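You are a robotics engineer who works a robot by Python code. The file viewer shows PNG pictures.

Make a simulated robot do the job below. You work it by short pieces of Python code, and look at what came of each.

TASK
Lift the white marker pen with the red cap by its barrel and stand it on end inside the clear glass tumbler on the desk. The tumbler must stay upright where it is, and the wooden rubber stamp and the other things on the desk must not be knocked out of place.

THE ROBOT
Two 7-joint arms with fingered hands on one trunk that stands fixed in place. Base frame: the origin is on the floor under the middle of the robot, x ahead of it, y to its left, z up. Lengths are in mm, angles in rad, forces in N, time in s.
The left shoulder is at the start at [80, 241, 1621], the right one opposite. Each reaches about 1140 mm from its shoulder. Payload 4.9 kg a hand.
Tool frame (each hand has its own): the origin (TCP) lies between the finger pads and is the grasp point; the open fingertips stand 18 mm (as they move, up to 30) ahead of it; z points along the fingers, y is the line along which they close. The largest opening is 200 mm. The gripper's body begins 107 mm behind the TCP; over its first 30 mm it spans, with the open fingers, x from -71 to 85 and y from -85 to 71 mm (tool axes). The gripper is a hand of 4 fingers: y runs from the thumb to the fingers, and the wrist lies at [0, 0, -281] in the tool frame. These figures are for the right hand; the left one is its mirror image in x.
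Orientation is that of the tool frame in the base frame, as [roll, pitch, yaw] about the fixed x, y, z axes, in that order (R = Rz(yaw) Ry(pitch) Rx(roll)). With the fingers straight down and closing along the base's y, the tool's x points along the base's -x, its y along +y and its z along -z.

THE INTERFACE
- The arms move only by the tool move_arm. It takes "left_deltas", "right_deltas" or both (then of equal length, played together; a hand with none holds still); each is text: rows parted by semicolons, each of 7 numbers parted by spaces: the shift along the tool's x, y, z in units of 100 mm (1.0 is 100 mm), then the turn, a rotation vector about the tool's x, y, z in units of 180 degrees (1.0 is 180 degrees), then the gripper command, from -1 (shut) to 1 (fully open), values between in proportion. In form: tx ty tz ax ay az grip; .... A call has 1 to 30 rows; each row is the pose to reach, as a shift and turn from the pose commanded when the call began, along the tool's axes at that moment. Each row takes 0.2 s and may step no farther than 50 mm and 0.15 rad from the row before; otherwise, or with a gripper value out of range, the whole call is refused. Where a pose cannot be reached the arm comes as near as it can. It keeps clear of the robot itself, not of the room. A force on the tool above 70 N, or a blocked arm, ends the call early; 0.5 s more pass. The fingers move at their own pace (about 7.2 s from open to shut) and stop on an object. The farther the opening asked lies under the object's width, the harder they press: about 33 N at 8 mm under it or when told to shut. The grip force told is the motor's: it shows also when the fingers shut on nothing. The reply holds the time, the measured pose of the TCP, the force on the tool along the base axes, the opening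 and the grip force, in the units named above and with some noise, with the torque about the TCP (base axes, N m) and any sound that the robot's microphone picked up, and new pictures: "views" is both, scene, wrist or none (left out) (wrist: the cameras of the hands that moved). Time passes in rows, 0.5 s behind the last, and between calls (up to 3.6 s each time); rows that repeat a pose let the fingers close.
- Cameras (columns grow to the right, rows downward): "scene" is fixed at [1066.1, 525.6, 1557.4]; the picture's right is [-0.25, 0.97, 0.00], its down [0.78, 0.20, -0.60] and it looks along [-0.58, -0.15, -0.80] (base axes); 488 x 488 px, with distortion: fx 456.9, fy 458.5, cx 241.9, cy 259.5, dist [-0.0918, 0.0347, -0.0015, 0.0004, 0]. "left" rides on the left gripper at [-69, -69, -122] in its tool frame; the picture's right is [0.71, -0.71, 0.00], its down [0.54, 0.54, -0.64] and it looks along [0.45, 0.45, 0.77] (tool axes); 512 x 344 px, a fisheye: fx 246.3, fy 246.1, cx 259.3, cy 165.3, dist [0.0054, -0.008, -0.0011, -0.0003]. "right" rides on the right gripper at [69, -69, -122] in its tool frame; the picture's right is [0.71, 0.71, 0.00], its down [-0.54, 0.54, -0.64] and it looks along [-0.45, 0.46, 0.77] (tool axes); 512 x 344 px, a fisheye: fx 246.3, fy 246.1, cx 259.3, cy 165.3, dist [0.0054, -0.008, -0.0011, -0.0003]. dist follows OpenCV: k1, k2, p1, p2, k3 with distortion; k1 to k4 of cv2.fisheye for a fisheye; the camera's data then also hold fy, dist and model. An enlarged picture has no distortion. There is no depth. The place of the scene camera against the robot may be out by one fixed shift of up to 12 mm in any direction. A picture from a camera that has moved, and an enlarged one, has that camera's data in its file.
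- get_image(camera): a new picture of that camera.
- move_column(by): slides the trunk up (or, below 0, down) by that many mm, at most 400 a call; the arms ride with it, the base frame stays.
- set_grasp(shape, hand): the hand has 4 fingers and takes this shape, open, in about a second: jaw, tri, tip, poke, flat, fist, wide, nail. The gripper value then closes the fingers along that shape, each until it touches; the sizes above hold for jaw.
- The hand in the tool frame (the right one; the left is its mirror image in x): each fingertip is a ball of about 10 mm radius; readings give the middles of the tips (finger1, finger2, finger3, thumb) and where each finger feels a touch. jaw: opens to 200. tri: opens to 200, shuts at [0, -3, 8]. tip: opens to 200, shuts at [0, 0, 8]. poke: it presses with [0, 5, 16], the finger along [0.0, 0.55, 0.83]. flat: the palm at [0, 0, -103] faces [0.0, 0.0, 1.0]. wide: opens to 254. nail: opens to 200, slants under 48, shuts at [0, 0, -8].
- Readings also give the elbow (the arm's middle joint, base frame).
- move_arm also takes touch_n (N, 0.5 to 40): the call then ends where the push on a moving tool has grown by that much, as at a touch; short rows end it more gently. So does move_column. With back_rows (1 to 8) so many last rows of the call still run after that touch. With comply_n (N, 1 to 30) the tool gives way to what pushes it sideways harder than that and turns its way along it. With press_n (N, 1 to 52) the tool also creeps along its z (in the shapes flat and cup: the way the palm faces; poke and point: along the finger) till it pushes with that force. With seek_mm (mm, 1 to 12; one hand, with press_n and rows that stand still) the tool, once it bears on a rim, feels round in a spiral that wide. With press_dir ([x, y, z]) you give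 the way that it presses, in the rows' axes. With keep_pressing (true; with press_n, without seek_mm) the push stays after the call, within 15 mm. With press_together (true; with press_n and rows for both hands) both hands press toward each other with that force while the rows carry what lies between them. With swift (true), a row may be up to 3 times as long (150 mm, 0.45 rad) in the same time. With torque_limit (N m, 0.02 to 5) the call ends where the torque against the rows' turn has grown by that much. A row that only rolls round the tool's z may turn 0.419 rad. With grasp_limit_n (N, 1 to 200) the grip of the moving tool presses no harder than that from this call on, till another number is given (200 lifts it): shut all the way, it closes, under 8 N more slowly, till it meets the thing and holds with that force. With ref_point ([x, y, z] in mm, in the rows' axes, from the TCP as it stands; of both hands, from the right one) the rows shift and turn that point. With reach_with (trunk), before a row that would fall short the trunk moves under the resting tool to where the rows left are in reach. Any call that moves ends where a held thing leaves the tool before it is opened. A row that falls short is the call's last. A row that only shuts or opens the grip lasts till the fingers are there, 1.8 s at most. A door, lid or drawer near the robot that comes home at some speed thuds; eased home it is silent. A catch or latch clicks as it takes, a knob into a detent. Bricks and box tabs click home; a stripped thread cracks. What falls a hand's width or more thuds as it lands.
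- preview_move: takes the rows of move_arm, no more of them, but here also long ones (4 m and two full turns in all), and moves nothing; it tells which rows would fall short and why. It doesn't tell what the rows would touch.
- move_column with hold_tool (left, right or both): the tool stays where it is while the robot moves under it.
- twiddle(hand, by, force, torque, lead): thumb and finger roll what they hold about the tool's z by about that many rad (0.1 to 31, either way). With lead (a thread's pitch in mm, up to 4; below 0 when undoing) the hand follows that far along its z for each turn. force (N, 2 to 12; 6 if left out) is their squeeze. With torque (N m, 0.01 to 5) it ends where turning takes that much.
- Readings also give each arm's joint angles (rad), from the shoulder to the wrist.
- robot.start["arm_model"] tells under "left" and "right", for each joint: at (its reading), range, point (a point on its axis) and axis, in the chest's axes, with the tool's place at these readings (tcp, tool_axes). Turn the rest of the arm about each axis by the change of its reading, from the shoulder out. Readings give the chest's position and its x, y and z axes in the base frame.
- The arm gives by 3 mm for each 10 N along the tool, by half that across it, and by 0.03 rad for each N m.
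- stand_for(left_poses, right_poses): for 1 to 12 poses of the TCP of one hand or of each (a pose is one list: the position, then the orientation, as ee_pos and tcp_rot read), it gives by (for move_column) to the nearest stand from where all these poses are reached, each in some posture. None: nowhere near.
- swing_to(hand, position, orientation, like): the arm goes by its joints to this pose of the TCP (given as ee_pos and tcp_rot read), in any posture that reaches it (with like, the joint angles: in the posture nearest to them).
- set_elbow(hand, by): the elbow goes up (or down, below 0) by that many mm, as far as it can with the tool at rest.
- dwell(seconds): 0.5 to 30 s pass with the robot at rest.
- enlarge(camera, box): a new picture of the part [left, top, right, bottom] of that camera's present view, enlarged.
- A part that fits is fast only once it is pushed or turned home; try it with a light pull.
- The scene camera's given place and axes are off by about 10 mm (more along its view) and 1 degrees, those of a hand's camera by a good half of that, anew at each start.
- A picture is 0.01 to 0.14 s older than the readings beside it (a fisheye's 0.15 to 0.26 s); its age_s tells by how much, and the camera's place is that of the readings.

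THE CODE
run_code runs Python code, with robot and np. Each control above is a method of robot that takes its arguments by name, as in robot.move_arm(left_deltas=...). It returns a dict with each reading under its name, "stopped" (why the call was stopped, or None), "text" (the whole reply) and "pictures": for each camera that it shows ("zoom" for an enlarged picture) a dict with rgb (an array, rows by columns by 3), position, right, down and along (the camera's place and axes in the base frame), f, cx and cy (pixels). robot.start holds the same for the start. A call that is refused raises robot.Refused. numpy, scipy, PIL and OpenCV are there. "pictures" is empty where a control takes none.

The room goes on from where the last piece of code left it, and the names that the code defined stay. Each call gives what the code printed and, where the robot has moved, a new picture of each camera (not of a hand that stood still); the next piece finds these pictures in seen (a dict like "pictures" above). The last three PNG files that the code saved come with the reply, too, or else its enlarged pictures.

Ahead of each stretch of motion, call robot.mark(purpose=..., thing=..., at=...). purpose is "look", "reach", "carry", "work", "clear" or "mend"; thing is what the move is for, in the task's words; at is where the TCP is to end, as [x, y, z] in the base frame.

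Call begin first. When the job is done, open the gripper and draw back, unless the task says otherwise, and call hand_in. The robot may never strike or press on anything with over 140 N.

Request:
begin()

```text
The code runs in /workdir/runs/start0.
time: 0.0
left_ee_pos: [474.4, 664.5, 1058.2]
left_tcp_rot: [-3.141, -0.001, -3.141]
left_ft_force: [0.8, 0.1, 0.6]
left_wrist_torque: [-0.01, 0.0, 0.0]
left_width: 199.9
left_grasp_force: 0.0
left_shape: jaw
left_fingertips: [[-110.4, -0.3, 8.0], [-0.7, 110.0, 8.2], [110.0, -0.6, 8.4], [-0.1, -109.9, 8.6]]
left_joint angles: [0.663, 0.326, 0.202, 1.672, -0.07, -1.99, 0.686]
left_elbow: [220.2, 360.6, 1212.0]
right_ee_pos: [494.9, 38.0, 1041.1]
right_tcp_rot: [-3.14, -0.001, -3.141]
right_ft_force: [-0.6, 0.1, -0.1]
right_wrist_torque: [0.0, -0.01, 0.02]
right_width: 199.8
right_grasp_force: 0.0
right_shape: jaw
right_fingertips: [[109.0, 0.1, 7.8], [0.8, 109.5, 7.3], [-109.0, 0.0, 8.3], [-0.3, -110.4, 8.5]]
right_joint angles: [-0.639, 0.147, 0.051, 1.868, -0.009, -2.011, -0.986]
right_elbow: [166.2, -179.0, 1185.4]
trunk travel left (down, up): [-638.0, 202.0]
chest position: [5.9, 3.2, 1620.3]
chest axes: [[1.0, 0.0004, -0.003], [-0.0004, 1.0, -0.002], [0.003, 0.002, 1.0]]
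at 0 s; pictures: scene, right, left
```

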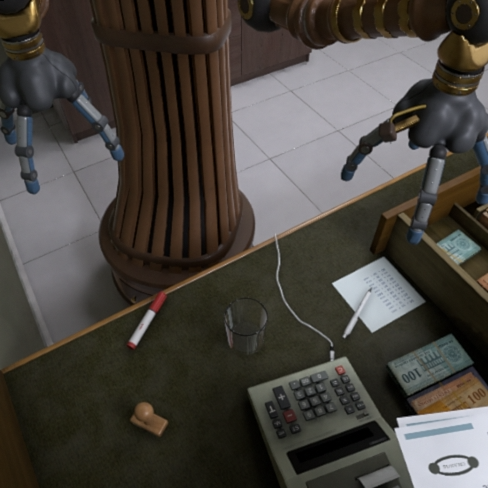

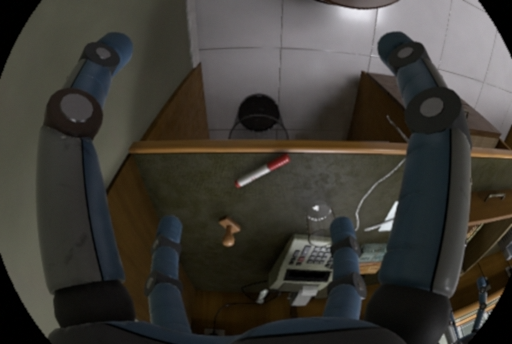

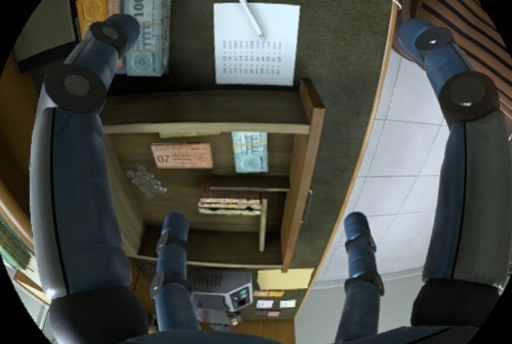

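```python
import numpy as np, json
from PIL import Image
print(robot.start.keys())
for k,v in robot.start['pictures'].items():
    print(k,{a:(b if a!='rgb' else b.shape) for a,b in v.items()})
print(robot.start['arm_model'])
z1=robot.enlarge(camera='scene',box=[100,270,200,370]); 
z2=robot.enlarge(camera='scene',box=[200,275,300,375]); 
z3=robot.enlarge(camera='right',box=[215,130,305,220]); 
for n,z in (('z1',z1),('z2',z2),('z3',z3)):
    p=z['pictures']['zoom']; print({a:(b if a!='rgb' else b.shape) for a,b in p.items()})
    Image.fromarray(p['rgb']).save(n+'.png')
```

```text
dict_keys(['stopped', 'text', 'time', 'left_ee_pos', 'left_tcp_rot', 'left_ft_force', 'left_wrist_torque', 'left_width', 'left_grasp_force', 'left_shape', 'left_fingertips', 'left_joint angles', 'left_elbow', 'right_ee_pos', 'right_tcp_rot', 'right_ft_force', 'right_wrist_torque', 'right_width', 'right_grasp_force', 'right_shape', 'right_fingertips', 'right_joint angles', 'right_elbow', 'trunk travel left (down, up)', 'chest position', 'chest axes', 'pictures', 'arm_model'])
scene {'position': array([1066.1,  525.6, 1557.4]), 'right': array([-0.2463,  0.9692,  0.    ]), 'down': array([ 0.775 ,  0.1969, -0.6005]), 'along': array([-0.582 , -0.1479, -0.7997]), 'f': 456.9, 'cx': 241.9, 'cy': 259.5, 'fy': 458.5, 'dist': array([-0.0918,  0.0347, -0.0015,  0.0004,  0.    ]), 'model': 'radial', 'age_s': 0.032, 'rgb': (488, 488, 3)}
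right {'position': array([ 425.5,  -29.4, 1163.9]), 'right': array([-7.072e-01,  7.070e-01, -2.000e-04]), 'down': array([0.5419, 0.5421, 0.6423]), 'along': array([ 0.4543,  0.4541, -0.7665]), 'f': 246.3, 'cx': 259.3, 'cy': 165.3, 'fy': 246.1, 'dist': array([ 0.0054, -0.008 , -0.0011, -0.0003]), 'model': 'fisheye', 'age_s': 0.184, 'rgb': (344, 512, 3)}
left {'position': array([ 542.3,  594.7, 1181.8]), 'right': array([-0.7075, -0.7067,  0.0026]), 'down': array([-0.5396,  0.5426,  0.6438]), 'along': array([-0.4563,  0.4541, -0.7652]), 'f': 246.3, 'cx': 259.3, 'cy': 165.3, 'fy': 246.1, 'dist': array([ 0.0054, -0.008 , -0.0011, -0.0003]), 'model': 'fisheye', 'age_s': 0.194, 'rgb': (344, 512, 3)}
{'left': {'at': [0.6641, 0.32673, 0.20246, 1.6722, -0.06981, -1.98968, 0.68644], 'range': [[-1.8675, 1.8675], [-1.15192, 2.16421], [-2.56563, 2.56563], [0.03491, 2.56563], [-2.86234, 2.86234], [-2.00713, 2.00713], [-3.00197, 3.00197]], 'point': [[74.8, 237.4, 111.2], [75.2, 237.7, 0.9], [109.4, 264.5, -126.1], [214.5, 357.2, -409.0], [303.8, 461.6, -392.3], [465.7, 659.7, -276.7], [466.0, 659.9, -346.7]], 'axis': [[-0.003, -0.002, 1.0], [0.6163, -0.7875, 0.0003], [-0.2555, -0.1997, 0.946], [0.7535, -0.6542, 0.0655], [-0.5768, -0.7056, -0.4117], [0.7737, -0.6336, 0.0019], [-0.0049, -0.003, 1.0]], 'slides': [False, False, False, False, False, False, False], 'tcp': [467.0, 660.6, -557.4], 'tool_axes': [[-1.0, -0.0003, -0.0049], [-0.0003, 1.0, 0.003], [0.0049, 0.003, -1.0]]}, 'right': {'at': [-0.63879, 0.14626, 0.05061, 1.8675, -0.00838, -2.01132, -0.98611], 'range': [[-1.8675, 1.8675], [-1.15192, 2.16421], [-2.56563, 2.56563], [0.03491, 2.56563], [-2.86234, 2.86234], [-2.00713, 2.00713], [-3.00197, 3.00197]], 'point': [[74.8, -244.4, 110.2], [75.2, -244.2, -0.1], [91.3, -232.3, -132.8],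 [162.9, -181.8, -436.1], [276.9, -105.8, -416.5], [488.0, 34.0, -295.3], [488.3, 34.3, -365.3]], 'axis': [[0.003, 0.002, -1.0], [0.5962, -0.8028, 0.0002], [0.1199, 0.0889, -0.9888], [0.5553, -0.8316, -0.0074], [0.752, 0.4982, 0.4317], [0.5523, -0.8337, 0.0002], [0.0049, 0.003, -1.0]], 'slides': [False, False, False, False, False, False, False], 'tcp': [489.4, 34.9, -576.0], 'tool_axes': [[-1.0, -0.0004, -0.0049], [-0.0004, 1.0, 0.003], [0.0049, 0.003, -1.0]]}}
{'position': array([1066.1,  525.6, 1557.4]), 'right': array([-0.2463,  0.9692,  0.    ]), 'down': array([ 0.775 ,  0.1969, -0.6005]), 'along': array([-0.582 , -0.1479, -0.7997]), 'f': 2183.7, 'cx': 688.2, 'cy': -48.5, 'age_s': 0.032, 'rgb': (488, 488, 3)}
{'position': array([1066.1,  525.6, 1557.4]), 'right': array([-0.2463,  0.9692,  0.    ]), 'down': array([ 0.775 ,  0.1969, -0.6005]), 'along': array([-0.582 , -0.1479, -0.7997]), 'f': 2212.5, 'cx': 204.6, 'cy': -74.5, 'age_s': 0.032, 'rgb': (488, 488, 3)}
{'position': array([ 425.5,  -29.4, 1163.9]), 'right': array([-7.072e-01,  7.070e-01, -2.000e-04]), 'down': array([0.5419, 0.5421, 0.6423]), 'along': array([ 0.4543,  0.4541, -0.7665]), 'f': 1362.4, 'cx': 251.5, 'cy': 199.4, 'age_s': 0.184, 'rgb': (512, 512, 3)}
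at 0 s; pictures: z1.png, z2.png, z3.png
```

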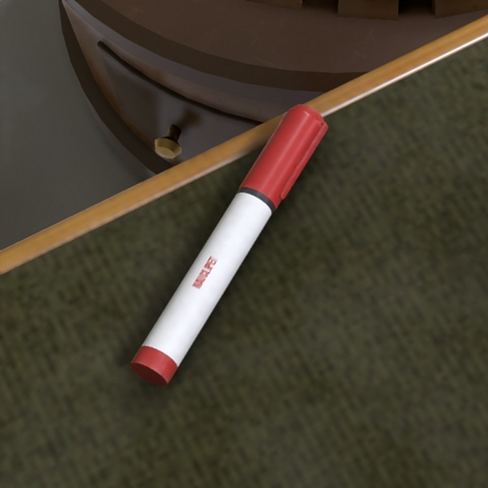

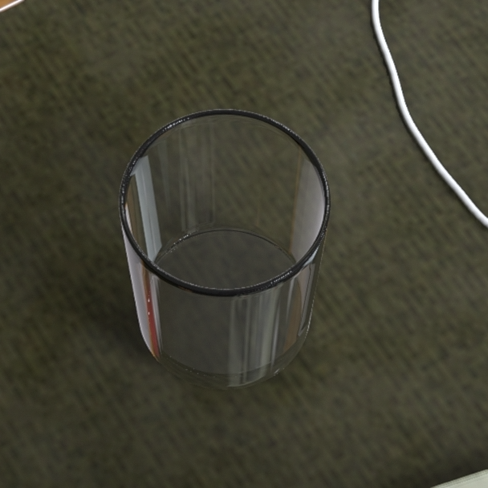

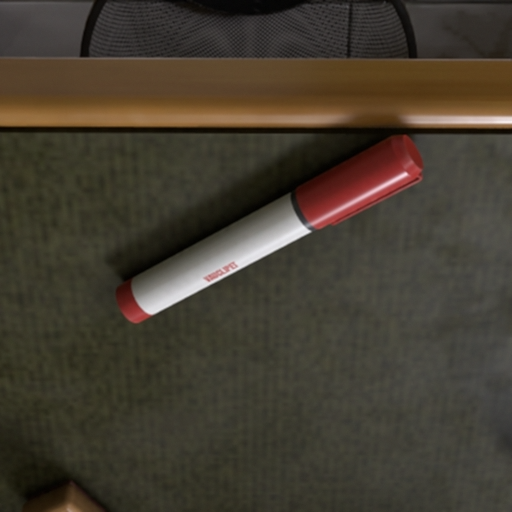

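```python
z4=robot.enlarge(camera='right',box=[285,185,355,255]); 
z5=robot.enlarge(camera='right',box=[195,195,265,265]); 
z6=robot.enlarge(camera='scene',box=[100,370,200,470]); 
for n,z in (('z4',z4),('z5',z5),('z6',z6)):
    p=z['pictures']['zoom']; print({a:(b if a!='rgb' else b.shape) for a,b in p.items()})
    Image.fromarray(p['rgb']).save(n+'.png')
```

```text
{'position': array([ 425.5,  -29.4, 1163.9]), 'right': array([-7.072e-01,  7.070e-01, -2.000e-04]), 'down': array([0.5419, 0.5421, 0.6423]), 'along': array([ 0.4543,  0.4541, -0.7665]), 'f': 1578.6, 'cx': -166.1, 'cy': -125.9, 'age_s': 0.184, 'rgb': (512, 512, 3)}
{'position': array([ 425.5,  -29.4, 1163.9]), 'right': array([-7.072e-01,  7.070e-01, -2.000e-04]), 'down': array([0.5419, 0.5421, 0.6423]), 'along': array([ 0.4543,  0.4541, -0.7665]), 'f': 1607.6, 'cx': 463.6, 'cy': -194.7, 'age_s': 0.184, 'rgb': (512, 512, 3)}
{'position': array([1066.1,  525.6, 1557.4]), 'right': array([-0.2463,  0.9692,  0.    ]), 'down': array([ 0.775 ,  0.1969, -0.6005]), 'along': array([-0.582 , -0.1479, -0.7997]), 'f': 2121.0, 'cx': 680.8, 'cy': -514.9, 'age_s': 0.032, 'rgb': (488, 488, 3)}
at 0 s; pictures: z4.png, z5.png, z6.png
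```

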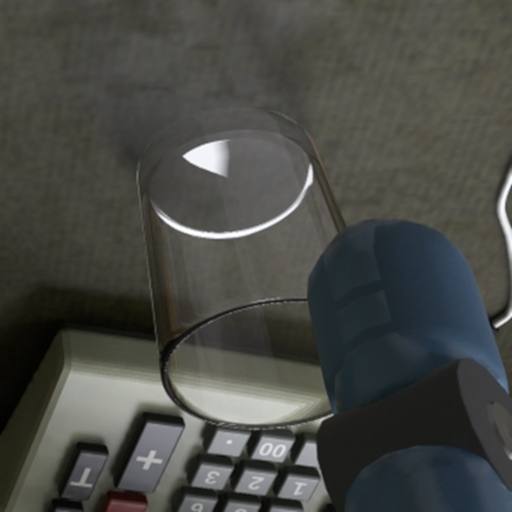

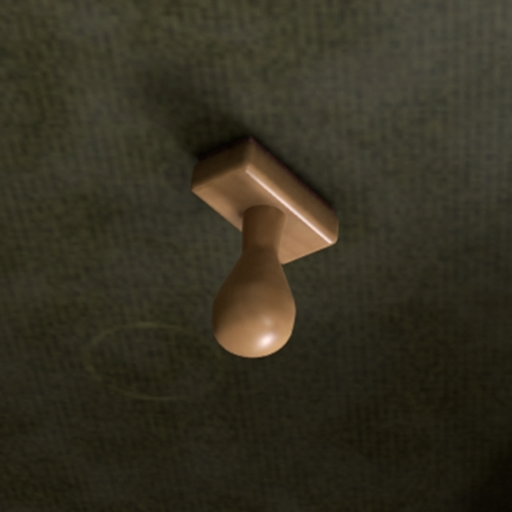

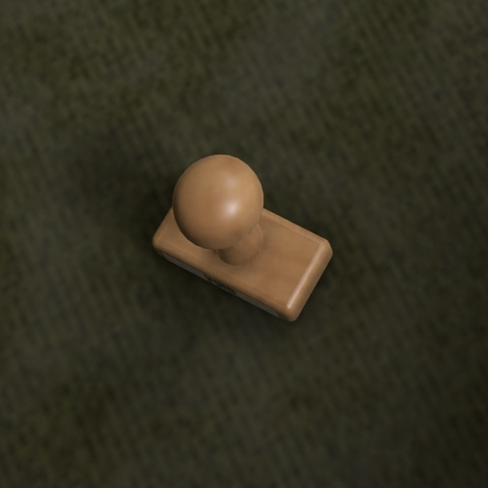

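```python
import cv2
def P(z): return z['pictures']['zoom']
def ray(p,u,v):
    if 'dist' in p and p.get('model') in('fisheye','radial'):
        K=np.array([[p['f'],0,p['cx']],[0,p['fy'],p['cy']],[0,0,1]])
        pt=np.array([[[u,v]]],float)
        if p['model']=='fisheye': x,y=cv2.fisheye.undistortPoints(pt,K,np.array(p['dist'])).ravel()
        else: x,y=cv2.undistortPoints(pt,K,np.array(p['dist'])).ravel()
    else:
        x=(u-p['cx'])/p['f']; y=(v-p['cy'])/p.get('fy',p['f'])
    d=p['along']+x*p['right']+y*p['down']
    return np.array(p['position'],float),d/np.linalg.norm(d)
def tri(*rs):
    A=np.zeros((3,3));b=np.zeros(3)
    for o,d in rs:
        M=np.eye(3)-np.outer(d,d);A+=M;b+=M@o
    x=np.linalg.solve(A,b)
    return x.round(1),[round(float(np.linalg.norm(np.cross(x-o,d))),1) for o,d in rs]
def onz(r,z):
    o,d=r; return (o+d*(z-o[2])/d[2])
def proj(p,X):
    X=np.atleast_2d(X)-p['position']
    c=np.stack([X@p['right'],X@p['down'],X@p['along']],1)
    if 'model' in p:
        K=np.array([[p['f'],0,p['cx']],[0,p['fy'],p['cy']],[0,0,1]])
        if p['model']=='fisheye': return cv2.fisheye.projectPoints(c[None].astype(float),np.zeros(3),np.zeros(3),K,np.array(p['dist']))[0].reshape(-1,2)
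        return cv2.projectPoints(c.astype(float),np.zeros(3),np.zeros(3),K,np.array(p['dist']))[0].reshape(-1,2)
    return np.stack([p['cx']+p['f']*c[:,0]/c[:,2],p['cy']+p['f']*c[:,1]/c[:,2]],1)
print('butt',tri(ray(P(z1),150,374),ray(P(z3),126,304)))
print('band',tri(ray(P(z1),256,202),ray(P(z3),303,212)))
print('capend',tri(ray(P(z1),310,117),ray(P(z3),412,157)))
print('knob',tri(ray(P(z6),218,199),ray(P(z5),254,315)))
print('rim',tri(ray(P(z2),225,202),ray(P(z4),262,363)))
print('bottom inner',tri(ray(P(z2),230,303),ray(P(z4),231,183)))
```

```text
butt (array([742.9, 218. , 755.6]), [3.0, 3.0])
band (array([656.9, 232.1, 755.9]), [1.1, 1.1])
capend (array([609.7, 240.5, 755.5]), [0.5, 0.5])
knob (array([869.8, 305.2, 813.8]), [3.6, 3.6])
rim (array([668.6, 431.7, 842.8]), [0.8, 0.8])
bottom inner (array([666.2, 434.6, 760.7]), [0.2, 0.2])
at 0 s; pictures: none, as the robot has not moved
```

```python
from scipy.spatial.transform import Rotation as Rot
from PIL import ImageDraw
S=robot.start
def pose(r,h): return np.array(r[h+'_ee_pos'],float),Rot.from_euler('xyz',r[h+'_tcp_rot']).as_matrix()
def tips(r,h):
    p,R=pose(r,h); return p+np.array(r[h+'_fingertips'])@R.T
sc=S['pictures']['scene']
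ims=[];ZT={}
for h in ('left','right'):
    T=tips(S,h); uv=proj(sc,T); print(h,T.round(1),uv.round(1))
    for i,(u,v) in enumerate(uv):
        if 5<u<483 and 5<v<483:
            l=int(np.clip(u-25,0,438));t=int(np.clip(v-25,0,438))
            p=P(robot.enlarge(camera='scene',box=[l,t,l+50,t+50])); ZT[(h,i)]=(p,T[i])
            im=Image.fromarray(p['rgb']);d=ImageDraw.Draw(im);c=proj(p,T[i])[0];rr=10*p['f']/((T[i]-p['position'])@p['along'])
            d.ellipse([c[0]-rr,c[1]-rr,c[0]+rr,c[1]+rr],outline='yellow');d.text((5,5),f'{h}{i} {c.round(0)} r{rr:.0f}',fill='red');ims.append(im);print(h,i,c,rr,im.size)
W=Image.new('RGB',(488*3,488*2))
for i,im in enumerate(ims[:6]): W.paste(im,((i%3)*488,(i//3)*488))
W.save('tips.png')
```

```text
left [[ 584.8  664.3 1050.1]
 [ 475.   774.5 1049.9]
 [ 364.4  663.8 1049.9]
 [ 474.6  554.6 1049.7]] [[413.5 231.4]
 [483.7 193.8]
 [415.5 139.1]
 [347.6 169.3]]
left 0 [246.71560373 248.74935345] 64.41215026895311 (488, 488)
left 2 [246.33606561 246.43634723] 53.080835793631465 (488, 488)
left 3 [247.54084878 247.791334  ] 58.33982516972374 (488, 488)
right [[ 385.9   38.  1033.4]
 [ 494.   147.5 1033.6]
 [ 603.9   38.1 1032.7]
 [ 495.3  -72.4 1032.8]] [[ 87.8 102.9]
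 [115.8 145.4]
 [ 31.  177.2]
 [  9.9 129.2]]
right 0 [254.09559883 255.14719159] 47.50125002021401 (488, 488)
right 1 [253.86408029 248.90034996] 53.23680593720565 (488, 488)
right 2 [246.34137529 247.47274629] 54.74525338616407 (488, 488)
right 3 [100.96301276 244.91576057] 48.996756003245174 (488, 488)
at 0 s; pictures: tips.png
```

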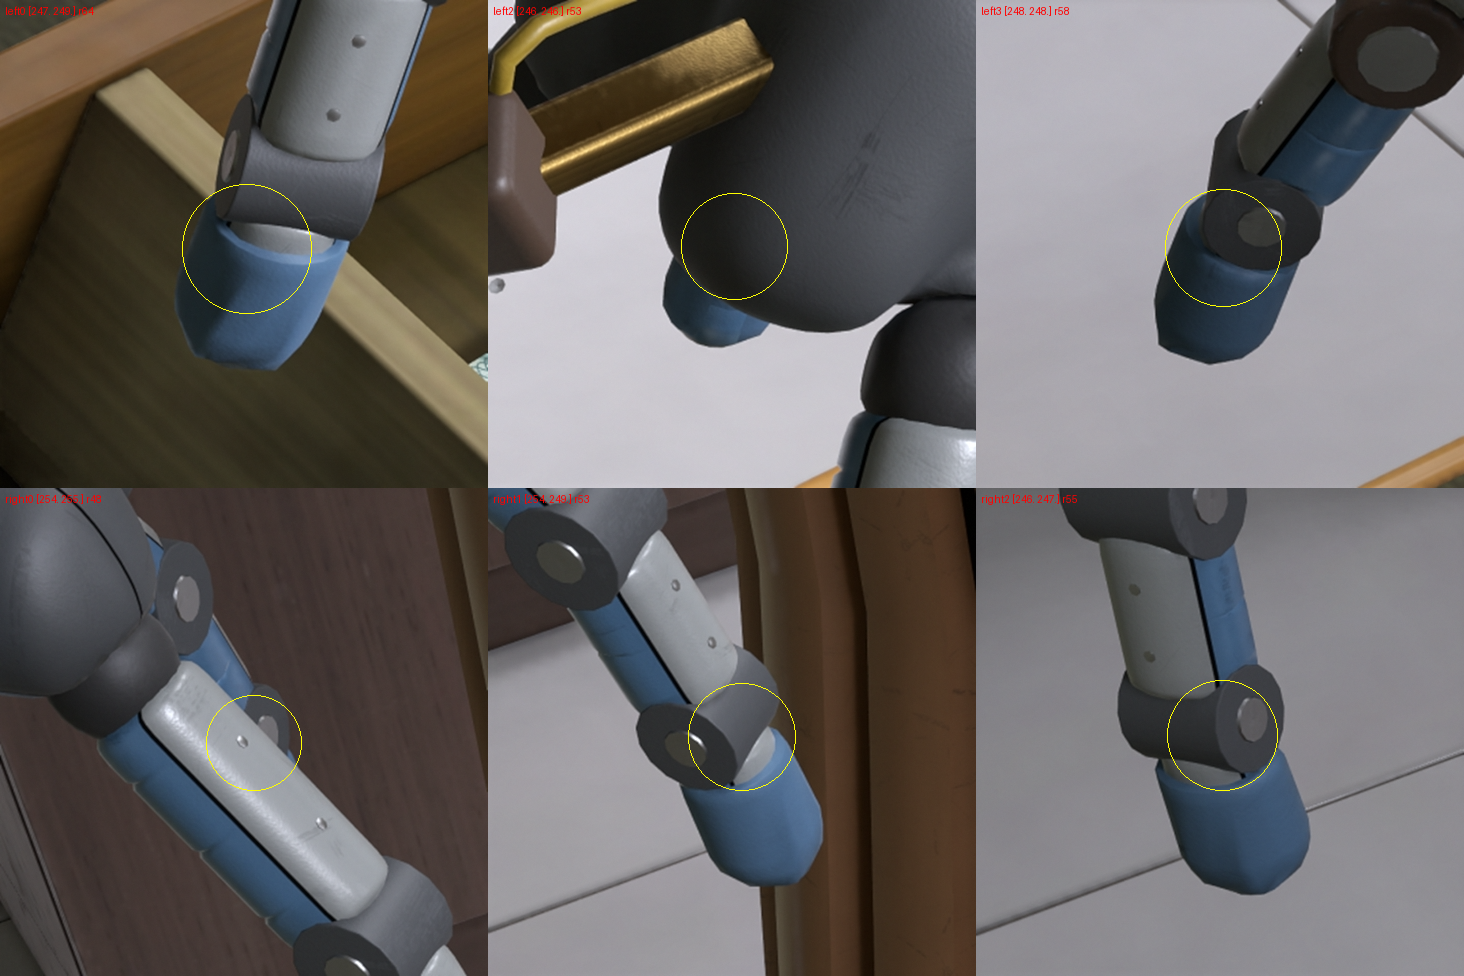

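```python
ims=[];ZH={}
for h in ('left','right'):
    T=tips(S,h); cam=S['pictures'][h]; uv=proj(cam,T); print(h,uv.round(1))
    for i,(u,v) in enumerate(uv):
        l=int(np.clip(u-40,0,432));t=int(np.clip(v-40,0,264))
        p=P(robot.enlarge(camera=h,box=[l,t,l+80,t+80])); ZH[(h,i)]=(p,T[i])
        im=Image.fromarray(p['rgb']);d=ImageDraw.Draw(im);c=proj(p,T[i])[0]
        w=T[i]-p['position'];w/=np.linalg.norm(w);e1=np.cross(w,[0,0,1]);e1/=np.linalg.norm(e1);e2=np.cross(w,e1)
        cir=proj(p,np.array([T[i]+10*(np.cos(a)*e1+np.sin(a)*e2) for a in np.linspace(0,2*np.pi,40)]))
        d.line([tuple(x) for x in cir],fill='yellow');d.text((5,5),f'{h}{i} {c.round(0)}',fill='red');ims.append(im);print(h,i,c,im.size)
W=Image.new('RGB',(512*4,512*2))
for i,im in enumerate(ims): W.paste(im,((i%4)*512,(i//4)*512))
W.save('tips2.png')
```

```text
left [[119.9  42.8]
 [172.4 218.6]
 [343.  218.3]
 [392.7  41.9]]
left 0 [321.11463394 316.54147266] (512, 512)
left 1 [285.20267763 236.07774672] (512, 512)
left 2 [235.76271646 235.98684728] (512, 512)
left 3 [201.41046688 314.88698763] (512, 512)
right [[393.8  43.3]
 [343.7 219.6]
 [173.4 218.9]
 [119.4  43. ]]
right 0 [202.4110022  310.93676548] (512, 512)
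right 1 [233.54966874 237.18306122] (512, 512)
right 2 [285.26886452 238.39285912] (512, 512)
right 3 [317.40986931 311.74283012] (512, 512)
at 0 s; pictures: none, as the robot has not moved
```

```python
z7=robot.enlarge(camera='scene',box=[320,240,440,360]); 
z8=robot.enlarge(camera='left',box=[200,0,320,120]); 
z9=robot.enlarge(camera='right',box=[340,170,430,260]); 
for n,z in (('z7',z7),('z8',z8),('z9',z9)):
    Image.fromarray(P(z)['rgb']).save(n+'.png')
```

```text
at 0 s; pictures: z7.png, z8.png, z9.png
```

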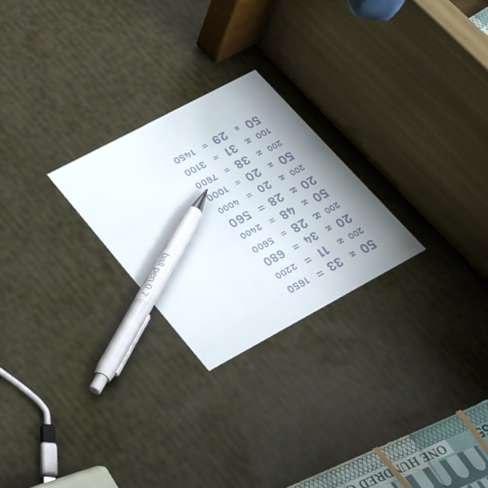

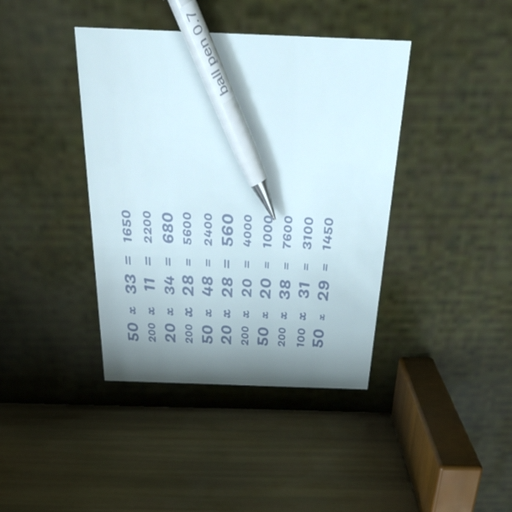

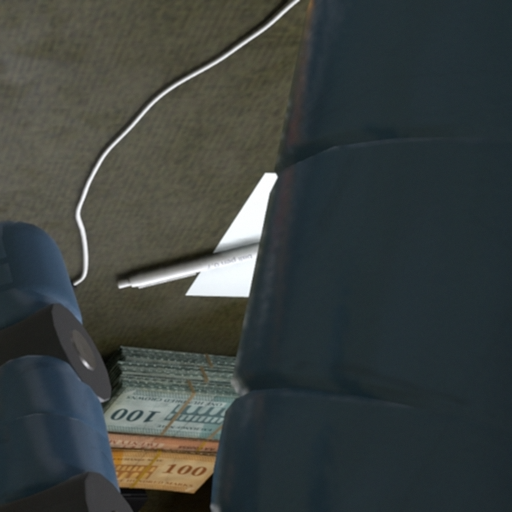

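View /workdir/runs/start0/tips2.png

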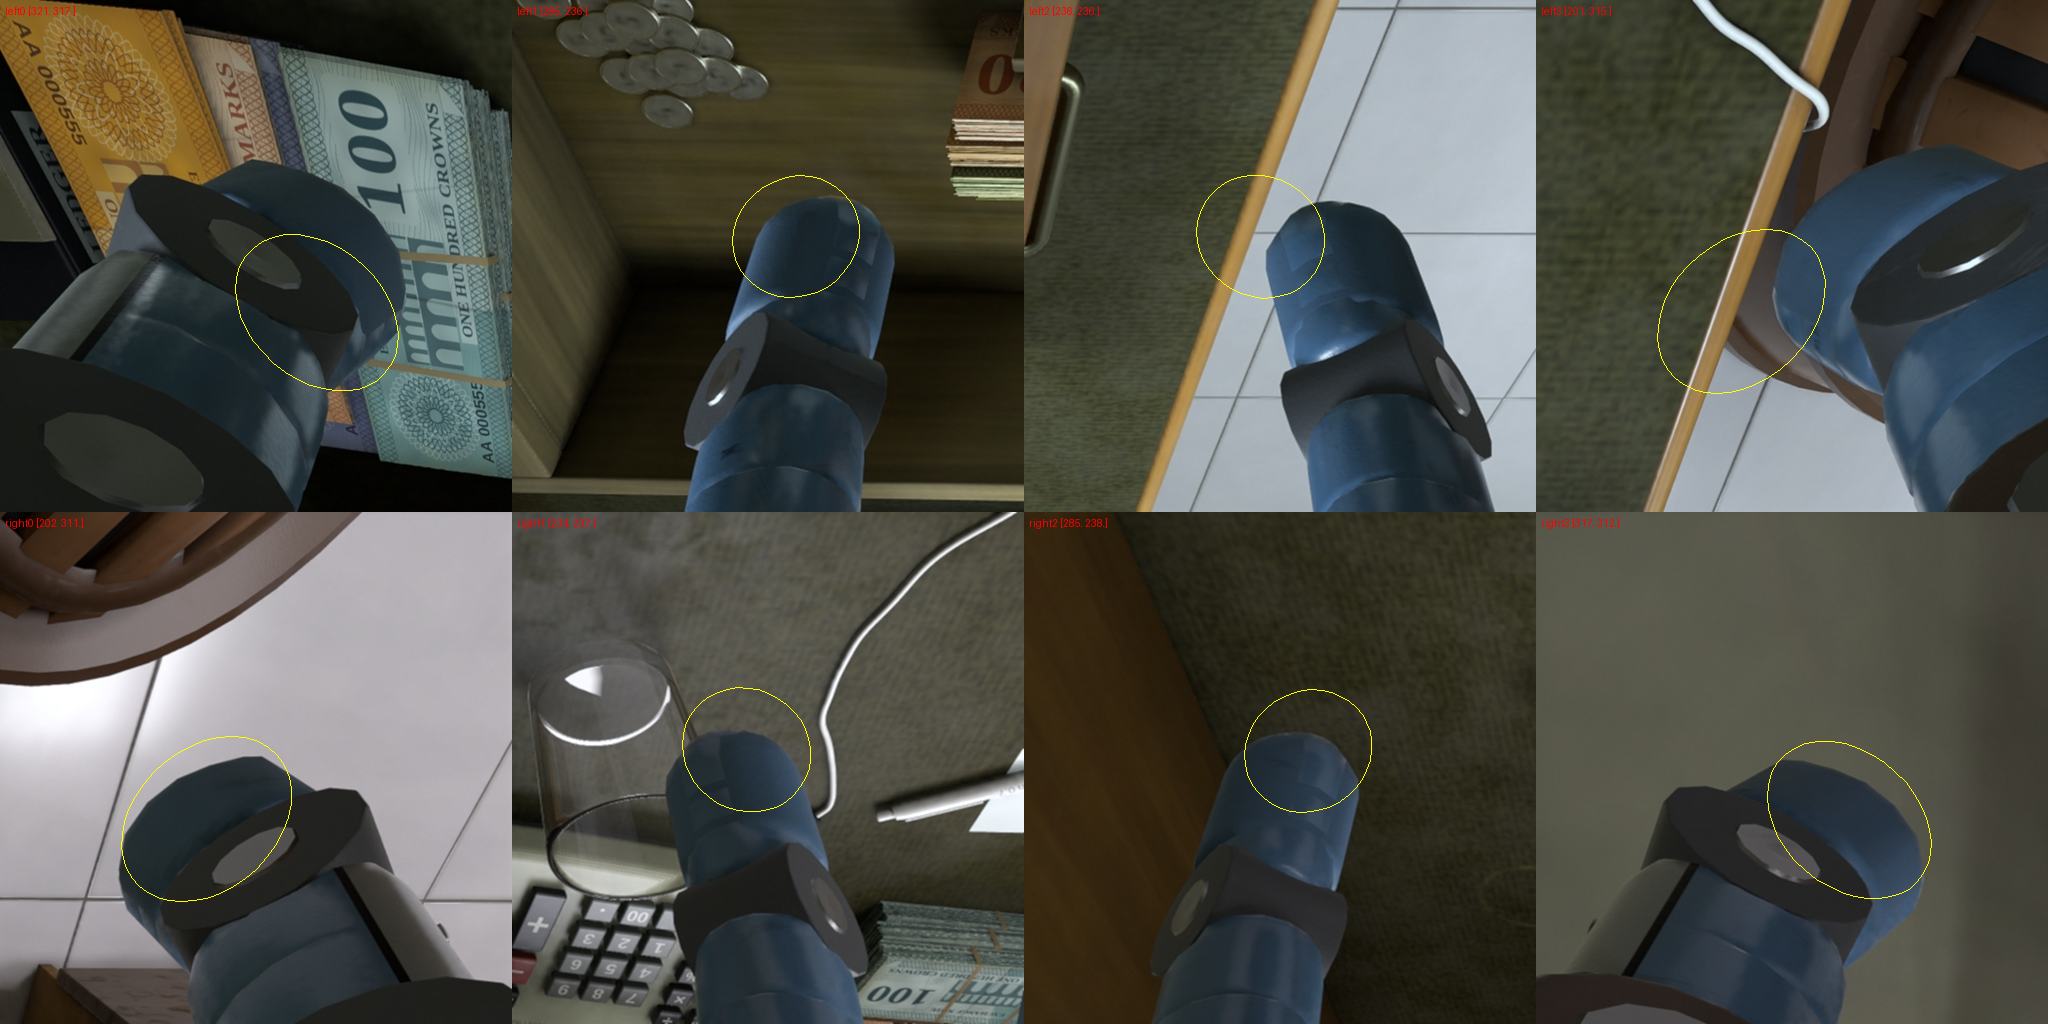

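```python
from scipy.optimize import least_squares
def corr(p,c):
    q=dict(p);B=np.stack([p['right'],p['down'],p['along']],1)
    q['position']=np.array(p['position'])+B@c[:3];B2=B@Rot.from_rotvec(c[3:]).as_matrix()
    q['right'],q['down'],q['along']=B2.T;return q
known=[] # cam,p,X,uv,sigma_mm
for k,uv in {('left',0):(243,303),('left',2):(230,294),('left',3):(238,304),('right',1):(279,344),('right',2):(270,348)}.items():
    known.append(('scene',ZT[k][0],ZT[k][1],uv,1.5))
for k,uv in {('left',0):(314,256),('left',1):(316,261),('left',2):(308,265),('left',3):(330,245),('right',0):(210,337),('right',1):(221,283),('right',2):(269,285),('right',3):(297,340)}.items():
    known.append((k[0],ZH[k][0],ZH[k][1],uv,1.5))
ties={'butt':[('scene',P(z1),(150,374),1),('right',P(z3),(126,304),1.2)],
'band':[('scene',P(z1),(256,202),2),('right',P(z3),(303,212),2)],
'cap':[('scene',P(z1),(310,117),1.5),('right',P(z3),(412,157),1)],
'knob':[('scene',P(z6),(218,199),1),('right',P(z5),(254,315),1)],
'rim':[('scene',P(z2),(225,202),1.5),('right',P(z4),(262,363),3)],
'floor':[('scene',P(z2),(230,303),1.5),('right',P(z4),(231,183),1.5)],
'A':[('scene',P(z7),(47,175),.5),('left',P(z8),(411,41),.5),('right',P(z9),(265,173),.7)],
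'B':[('scene',P(z7),(255,70),.5),('left',P(z8),(368,389),.5)],
'C':[('scene',P(z7),(425,249),.5),('left',P(z8),(105,380),.5)],
'D':[('scene',P(z7),(209,371),.5),('left',P(z8),(75,27),.5),('right',P(z9),(186,295),.7)],
'pentip':[('scene',P(z7),(207,189),.7),('left',P(z8),(275,220),.7)],
'penend':[('scene',P(z7),(95,391),.7),('right',P(z9),(119,286),1)]}
CN=['scene','left','right']
def adjust():
    names=list(ties); X0=[tri(*[ray(p,*uv) for c,p,uv,s in ties[n]])[0] for n in names]
    def res(x):
        C={n:x[6*i:6*i+6] for i,n in enumerate(CN)};X=x[18:].reshape(-1,3);r=[]
        for c,p,Xk,uv,s in known:
            o,d=ray(corr(p,C[c]),*uv);r+=list(np.cross(Xk-o,d)/s)
        for n,Xk in zip(names,X):
            for c,p,uv,s in ties[n]:
                o,d=ray(corr(p,C[c]),*uv);r+=list(np.cross(Xk-o,d)/s)
        zz=[X[names.index(n),2] for n in 'ABCD'];r+=list((np.array(zz)-np.mean(zz))/0.2)
        r+=list(C['scene']/[8,8,14,.012,.012,.012])
        for h in('left','right'): r+=list(C[h]/[4,4,7,.007,.007,.007])
        return np.array(r)
    s=least_squares(res,np.r_[np.zeros(18),np.ravel(X0)],x_scale='jac')
    sd=np.sqrt(np.diag(np.linalg.inv(s.jac.T@s.jac)))
    C={n:s.x[6*i:6*i+6] for i,n in enumerate(CN)};X=dict(zip(names,s.x[18:].reshape(-1,3)))
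    print('cost',s.cost)
    for n in CN: print(n,C[n][:3].round(1),np.degrees(C[n][3:]).round(2))
    for i,n in enumerate(names): print(n,X[n].round(1),sd[18+3*i:21+3*i].round(1))
    return C,X
C,X=adjust()
```

```text
cost 11.921042706802144
scene [ 0.2 -6.7 -8. ] [ 0.36 -0.23  0.81]
left [-6.9 -0.1 12.4] [ 0.12 -0.26 -0.13]
right [ 1.5 -5.   3. ] [ 0.38  0.13 -0.08]
butt [730.4 208.  759.1] [1.5 1.3 2.1]
band [645.  222.  760.8] [2.  1.8 2.8]
cap [598.4 230.5 761.2] [1.5 1.3 2.1]
knob [858.3 295.3 811.7] [1.5 1.4 2.2]
rim [656.7 423.9 841. ] [2.1 1.7 3.1]
floor [655.7 425.7 759.4] [1.7 1.6 2.4]
A [483.1 573.2 751.6] [1.5 1.2 2.1]
B [383.6 679.4 751.6] [1.9 1.5 2.2]
C [484.4 773.2 751.6] [1.7 1.8 2.2]
D [583.7 667.2 751.6] [1.4 1.3 2.2]
pentip [476.2 657.8 757. ] [1.8 1.4 2.9]
penend [611.3 612.1 757. ] [1.5 1.3 2.4]
at 0 s; pictures: none, as the robot has not moved
```

```python
def circle(c,r,n=90): 
    a=np.linspace(0,2*np.pi,n);return np.array(c)+r*np.stack([np.cos(a),np.sin(a),0*a],1)
p2=corr(P(z2),C['scene']);p4=corr(P(z4),C['right'])
rim2=[(222,111),(122,205),(328,200),(228,292),(160,131),(290,135),(150,268),(300,268)]
rim4=[(163,370),(240,427),(290,300),(200,324),(190,410),(310,421),(245,305)]
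def f(x):
    r=[]
    for p,L in((p2,rim2),(p4,rim4)):
        for uv in L: r.append(np.linalg.norm(onz(ray(p,*uv),x[2])[:2]-x[:2])-x[3])
    return r
s=least_squares(f,[656,424,841,38]);print(s.x,np.round(s.fun,1));G=s.x
W=Image.new('RGB',(2000,1024))
for i,p in enumerate((p2,p4)):
    im=Image.fromarray(np.clip(p['rgb']*1.8,0,255).astype('uint8'));im=im.resize((im.width*2,im.height*2),Image.BICUBIC);d=ImageDraw.Draw(im)
    for z,r,col in((G[2],G[3],'yellow'),(760,33,'cyan'),(751,35,'red')):
        for x in proj(p,circle([G[0],G[1],z],r,50))*2: d.ellipse([x[0]-1,x[1]-1,x[0]+1,x[1]+1],fill=col)
    W.paste(im,(i*976,0))
W.save('g.png')
p1=corr(P(z1),C['scene']);p3=corr(P(z3),C['right'])
for p,a,b in((p1,(143,345),(179,366)),(p1,(238,192),(273,212)),(p1,(241,185),(279,207)),(p3,(132,279),(152,315)),(p3,(290,194),(311,232))):
    A=onz(ray(p,*a),760.3);B=onz(ray(p,*b),760.3);print(np.linalg.norm(A-B).round(1),((A+B)/2).round(1))
scc=corr(sc,C['scene'])
for n,uv in dict(edge1=(0,371),edge2=(420,167),cord1=(276,236),cord2=(277,278),cord3=(297,318),cord4=(331,343)).items(): print(n,onz(ray(scc,*uv),751).round(0))
for n,uv in dict(calc1=(249,388),calc2=(346,357)).items(): print(n,onz(ray(scc,*uv),785).round(0))
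```

```text
[655.61823951 424.17155891 841.69024563  39.19392592] [ 0.5 -0.6 -0.2 -0.6  0.3 -1.   0.5  0.8  0.2  0.3 -0.4  0.2 -1.   0.5
  0.5]
18.8 [721.9 209.9 760.3]
19.1 [644.5 221.8 760.3]
20.8 [641.3 222.6 760.3]
21.2 [722.3 209.  760.3]
20.8 [646.6 221.9 760.3]
edge1 [839. -27. 751.]
edge2 [ 53. 760. 751.]
cord1 [379. 430. 751.]
cord2 [496. 455. 751.]
cord3 [584. 514. 751.]
cord4 [625. 589. 751.]
calc1 [766. 456. 785.]
calc2 [666. 618. 785.]
at 0 s; pictures: g.png
```

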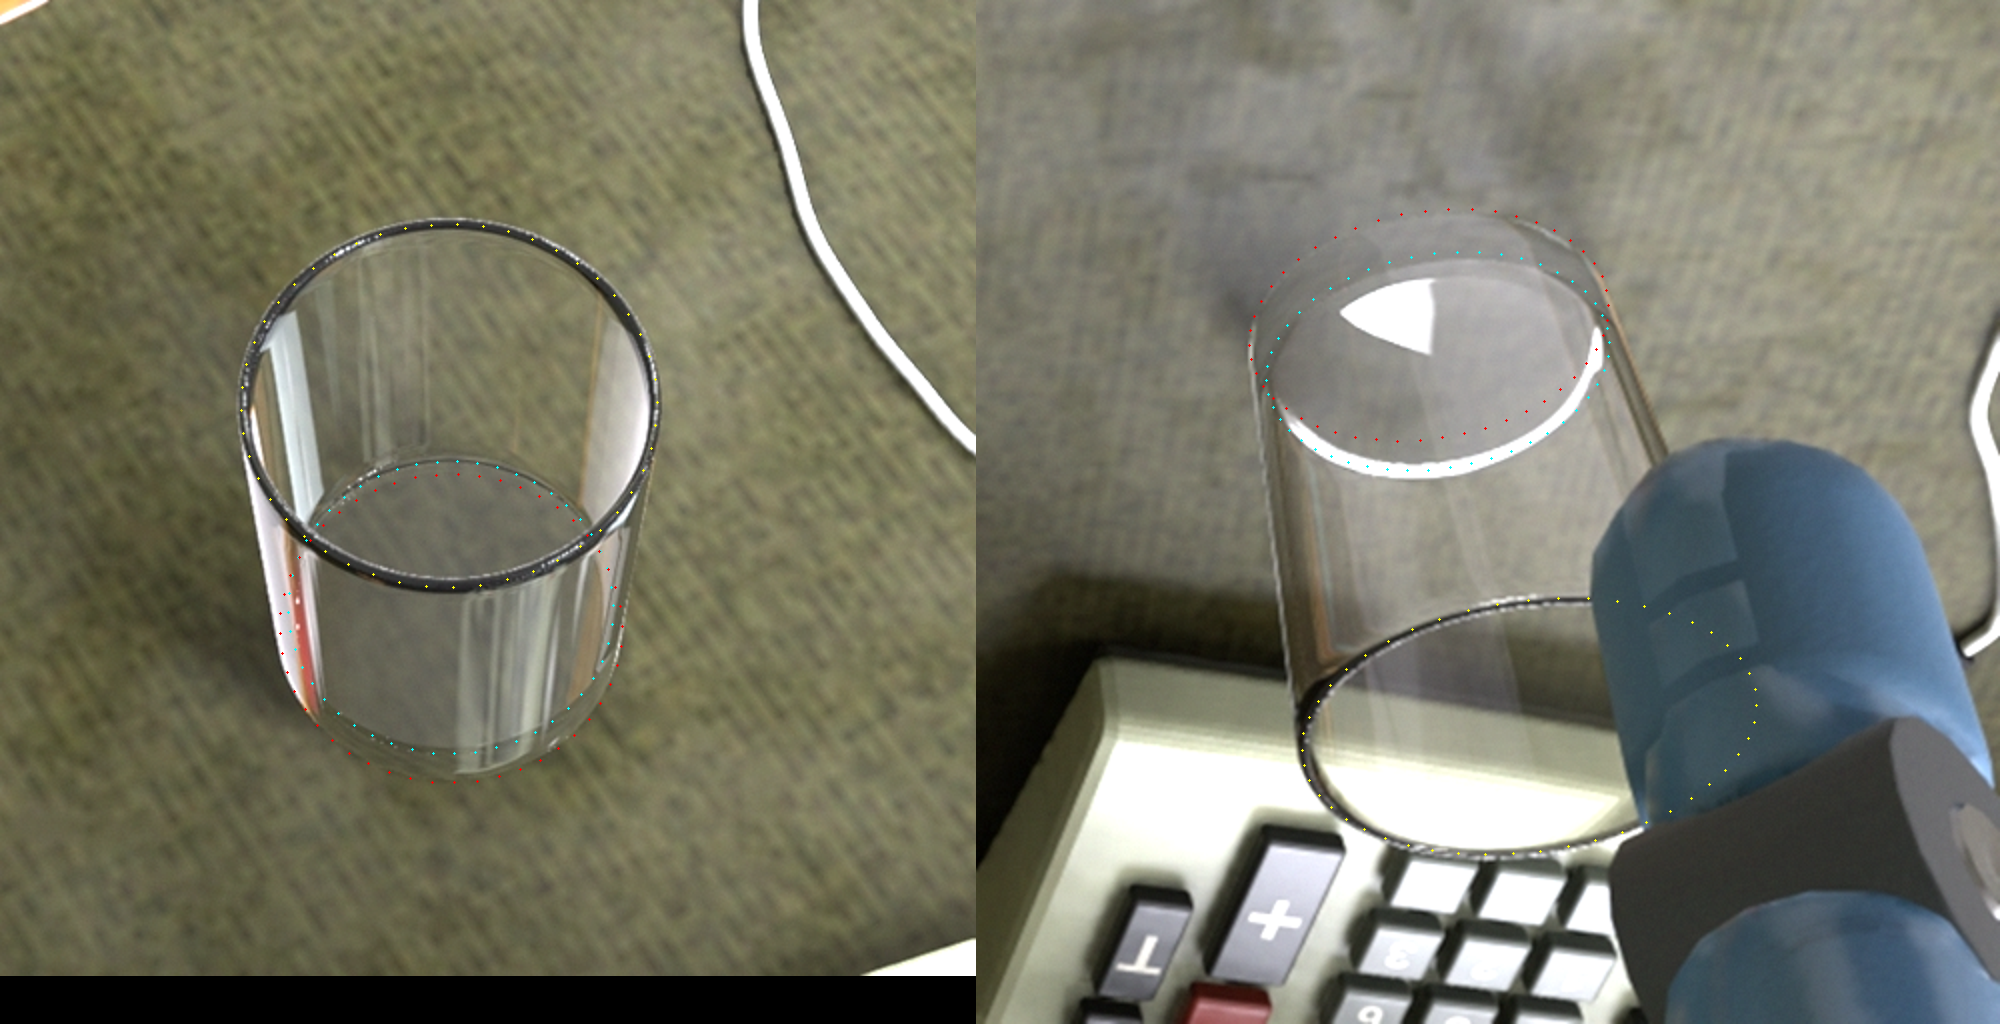

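```python
def Rtool(az,pitch):
    # az: azimuth the hand pitches toward; pitch: 0 = straight down, +90 deg = level, pointing along az
    R0=np.diag([-1.,1,-1])
    return Rot.from_euler('z',az,degrees=True).as_matrix()@Rot.from_euler('y',-pitch,degrees=True).as_matrix()@R0
def eul(R): return list(Rot.from_matrix(R).as_euler('xyz'))
ax=X['butt']-X['cap'];ax[2]=0;L=np.linalg.norm(ax);ax/=L;AZ=np.degrees(np.arctan2(ax[1],ax[0]));print(L,AZ)
print(Rtool(AZ,55).round(2))
g=X['butt']-22*ax
poses=[[g[0],g[1],769]+eul(Rtool(AZ,-6)),[g[0],g[1],830]+eul(Rtool(AZ,-6)),[700,424,970]+eul(Rtool(0,54)),[686,424,872]+eul(Rtool(0,54))]
print(robot.stand_for(left_poses=poses)['text'])
p8=corr(P(z8),C['left']);b=onz(ray(p8,432,358),751);o,d=ray(p8,481,468)
t=((b-o)[:2]@d[:2])/(d[:2]@d[:2]);print('drawer corner',b,o+t*d)
def rows(p0,R0,path):
    out=[]
    for p,R,gr in path:
        out.append(' '.join(f'{v:.5f}' for v in [*(R0.T@(np.array(p)-p0)/100),*(Rot.from_matrix(R0.T@R).as_rotvec()/np.pi),gr]))
    return '; '.join(out)
p0,R0=pose(S,'left')
for dz in (0,80,120):
    path=[(np.array(q[:3])+[0,0,dz],Rot.from_euler('xyz',q[3:]).as_matrix(),1) for q in [poses[1],poses[0],poses[1],poses[2],poses[3]]]
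    print(dz,robot.preview_move(left_deltas=rows(p0,R0,path))['text'])
```

```text
133.9271013408563 -9.695058530619482
[[-0.57  0.17  0.81]
 [ 0.1   0.99 -0.14]
 [-0.82  0.   -0.57]]
by: -400.0
drawer corner [372.63794168 645.84849647 751.        ] [372.8525803  646.72044413 873.38891123]
0 left hand would fall short: row 2 (row 2: the arm is stretched; short by 9.0 mm and 0.0 rad; another posture of the arm reaches the last pose; with reach_with the robot looks for a place from which the rows are in reach)
left fingertips at the last pose, as now bent (base frame): [[755.0, 423.0, 957.0], [690.0, 533.0, 868.0], [626.0, 423.0, 779.0], [690.0, 313.0, 868.0]]
80 every row is in reach
left fingertips at the last pose, as now bent (base frame): [[755.0, 423.0, 1037.0], [690.0, 533.0, 948.0], [626.0, 423.0, 859.0], [690.0, 313.0, 948.0]]
120 every row is in reach
left fingertips at the last pose, as now bent (base frame): [[755.0, 423.0, 1077.0], [690.0, 533.0, 988.0], [626.0, 423.0, 899.0], [690.0, 313.0, 988.0]]
at 0 s; pictures: scene
```

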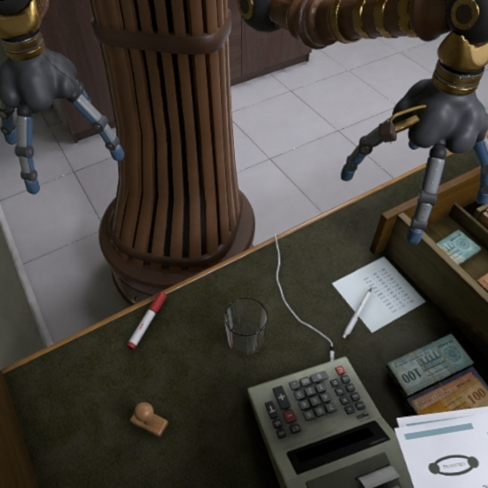

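```python
robot.mark(purpose='reach',thing='white marker pen with the red cap',at=[float(g[0]),float(g[1]),769])
r=robot.set_grasp(shape='tip',hand='left');print(r['left_fingertips'],r['stopped'])
r=robot.move_column(by=-100);print(r['text'])
```

```text
[[-140.1, -0.1, -8.5], [-0.7, 110.0, 8.2], [140.1, -0.5, -8.4], [-0.1, -109.9, 8.6]] None
time: 2.7
left_ee_pos: [472.2, 665.3, 957.9]
left_tcp_rot: [-3.141, -0.001, -3.141]
left_ft_force: [0.2, 0.1, -0.3]
left_wrist_torque: [0.0, -0.02, 0.04]
left_width: 199.5
left_grasp_force: 0.1
left_shape: tip
left_fingertips: [[-145.7, 0.4, -12.7], [-0.7, 110.0, 8.2], [145.6, -0.4, -13.0], [-0.1, -109.9, 8.6]]
left_joint angles: [0.665, 0.328, 0.201, 1.67, -0.07, -1.991, 0.688]
left_elbow: [217.3, 355.9, 1111.4]
right_ee_pos: [494.9, 39.5, 942.3]
right_tcp_rot: [-3.14, -0.001, -3.141]
right_ft_force: [0.4, 0.3, -0.7]
right_wrist_torque: [-0.01, -0.02, -0.01]
right_width: 199.8
right_grasp_force: 0.3
right_shape: jaw
right_fingertips: [[109.0, 0.1, 7.8], [0.8, 109.5, 7.3], [-109.0, 0.0, 8.3], [-0.3, -110.4, 8.5]]
right_joint angles: [-0.632, 0.148, 0.044, 1.868, -0.007, -2.014, -0.986]
right_elbow: [167.5, -178.2, 1085.9]
trunk travel left (down, up): [-538.0, 302.0]
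chest position: [4.8, 2.3, 1519.9]
chest axes: [[1.0, 0.0, -0.0029], [0.0, 1.0, -0.0019], [0.0029, 0.0019, 1.0]]
at 3 s; pictures: scene, right, left
```

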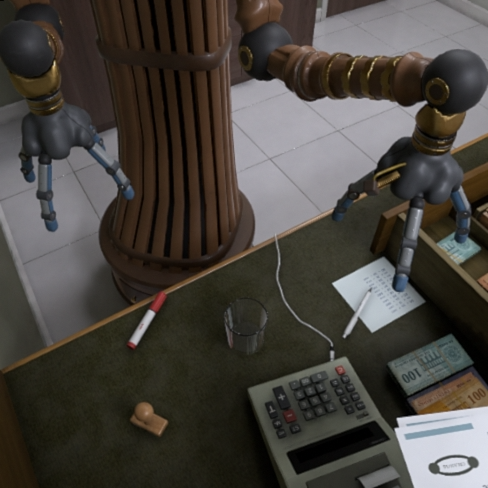

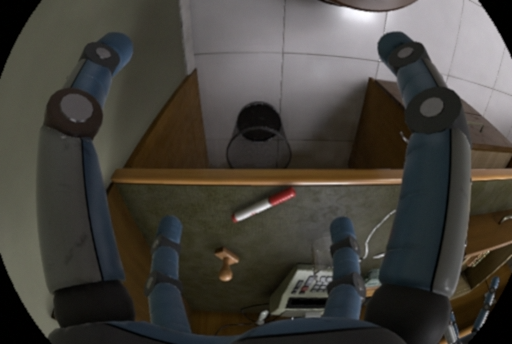

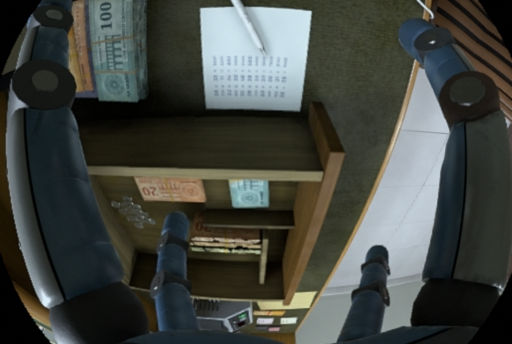

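```python
from scipy.spatial.transform import Slerp
from math import comb
cmd=[*pose(r,'left')]
def G_(w): return float(np.clip(-1+2*w/200,-1,1))
def bez(Ps,u):
    n=len(Ps)-1;return sum(comb(n,i)*u**i*(1-u)**(n-i)*np.array(p,float) for i,p in enumerate(Ps))
def ease(u): return 0.5-0.5*np.cos(np.pi*u)
def slerp(Ra,Rb,u): return Slerp([0,1],Rot.from_matrix([Ra,Rb]))(np.clip(u,0,1)).as_matrix()
def show(r):
    for k in ('stopped','time','left_ee_pos','left_tcp_rot','left_ft_force','left_wrist_torque','left_width','left_grasp_force','left_fingertips','left_joint angles','left_elbow','chest position'): print(k,r.get(k))
def go(path,**kw):
    r=robot.move_arm(left_deltas=rows(cmd[0],cmd[1],path),**kw)
    if r['stopped']: cmd[0],cmd[1]=pose(r,'left')
    else: cmd[0],cmd[1]=np.array(path[-1][0],float),path[-1][1]
    print(r['text']);print('cmd',cmd[0].round(1),np.round(eul(cmd[1]),3));return r
Rg=Rtool(AZ,-6)
pre=np.array([g[0],g[1],761+45])-Rg@[0,0,8]
N=28
path=[(bez([cmd[0],[590,440,958],[pre[0],pre[1],950],pre],ease(i/N)),slerp(cmd[1],Rg,ease(i/N)),G_(200-(200-44)*min(1,i/(N-3)))) for i in range(1,N+1)]
for p,R,gr in path[::2]: print(p.round(0),round(gr,2))
pv=robot.preview_move(left_deltas=rows(cmd[0],cmd[1],path));print(pv['text'])
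if 'every row is in reach' in pv['text']: r=go(path)
```

```text
[473. 663. 958.] 0.94
[482. 646. 958.] 0.81
[499. 614. 958.] 0.69
[524. 567. 957.] 0.56
[554. 510. 955.] 0.44
[587. 447. 951.] 0.31
[620. 384. 943.] 0.19
[649. 326. 930.] 0.06
[674. 280. 912.] -0.06
[691. 246. 890.] -0.19
[702. 225. 866.] -0.31
[707. 215. 843.] -0.44
[709. 212. 825.] -0.56
[710. 212. 815.] -0.56
every row is in reach
left fingertips at the last pose, as now bent (base frame): [[854.0, 185.0, 813.0], [727.0, 319.0, 807.0], [568.0, 234.0, 843.0], [690.0, 102.0, 807.0]]
time: 9.5
left_ee_pos: [709.9, 210.4, 815.0]
left_tcp_rot: [3.139, -0.103, 2.971]
left_ft_force: [0.4, 0.6, 0.4]
left_wrist_torque: [0.01, 0.0, 0.0]
left_width: 43.2
left_grasp_force: 0.0
left_shape: tip
left_fingertips: [[-139.8, 0.1, -7.8], [0.7, 30.9, 7.5], [138.1, -0.6, -5.8], [-0.3, -30.8, 7.2]]
left_joint angles: [-0.293, 0.501, 0.408, 1.084, -0.218, -1.646, 1.333]
left_elbow: [320.2, 181.9, 1146.5]
right_ee_pos: [496.1, 38.4, 941.3]
right_tcp_rot: [-3.14, -0.001, -3.139]
right_ft_force: [0.0, 0.5, -0.6]
right_wrist_torque: [-0.01, 0.0, -0.01]
right_width: 199.8
right_grasp_force: 0.1
right_shape: jaw
right_fingertips: [[109.0, 0.1, 7.8], [0.8, 109.5, 7.3], [-109.0, 0.0, 8.3], [-0.3, -110.4, 8.5]]
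right_joint angles: [-0.634, 0.148, 0.042, 1.868, -0.009, -2.016, -0.983]
right_elbow: [167.5, -178.2, 1085.9]
left joints allow a turn about the tool's z of: [4.538, -1.745]
trunk travel left (down, up): [-538.0, 302.0]
chest position: [4.9, -0.3, 1519.6]
chest axes: [[1.0, 0.0, -0.0038], [0.0, 1.0, -0.0005], [0.0038, 0.0005, 1.0]]
cmd [709.5 211.5 814. ] [ 3.142 -0.105  2.972]
at 10 s; pictures: scene, left
```

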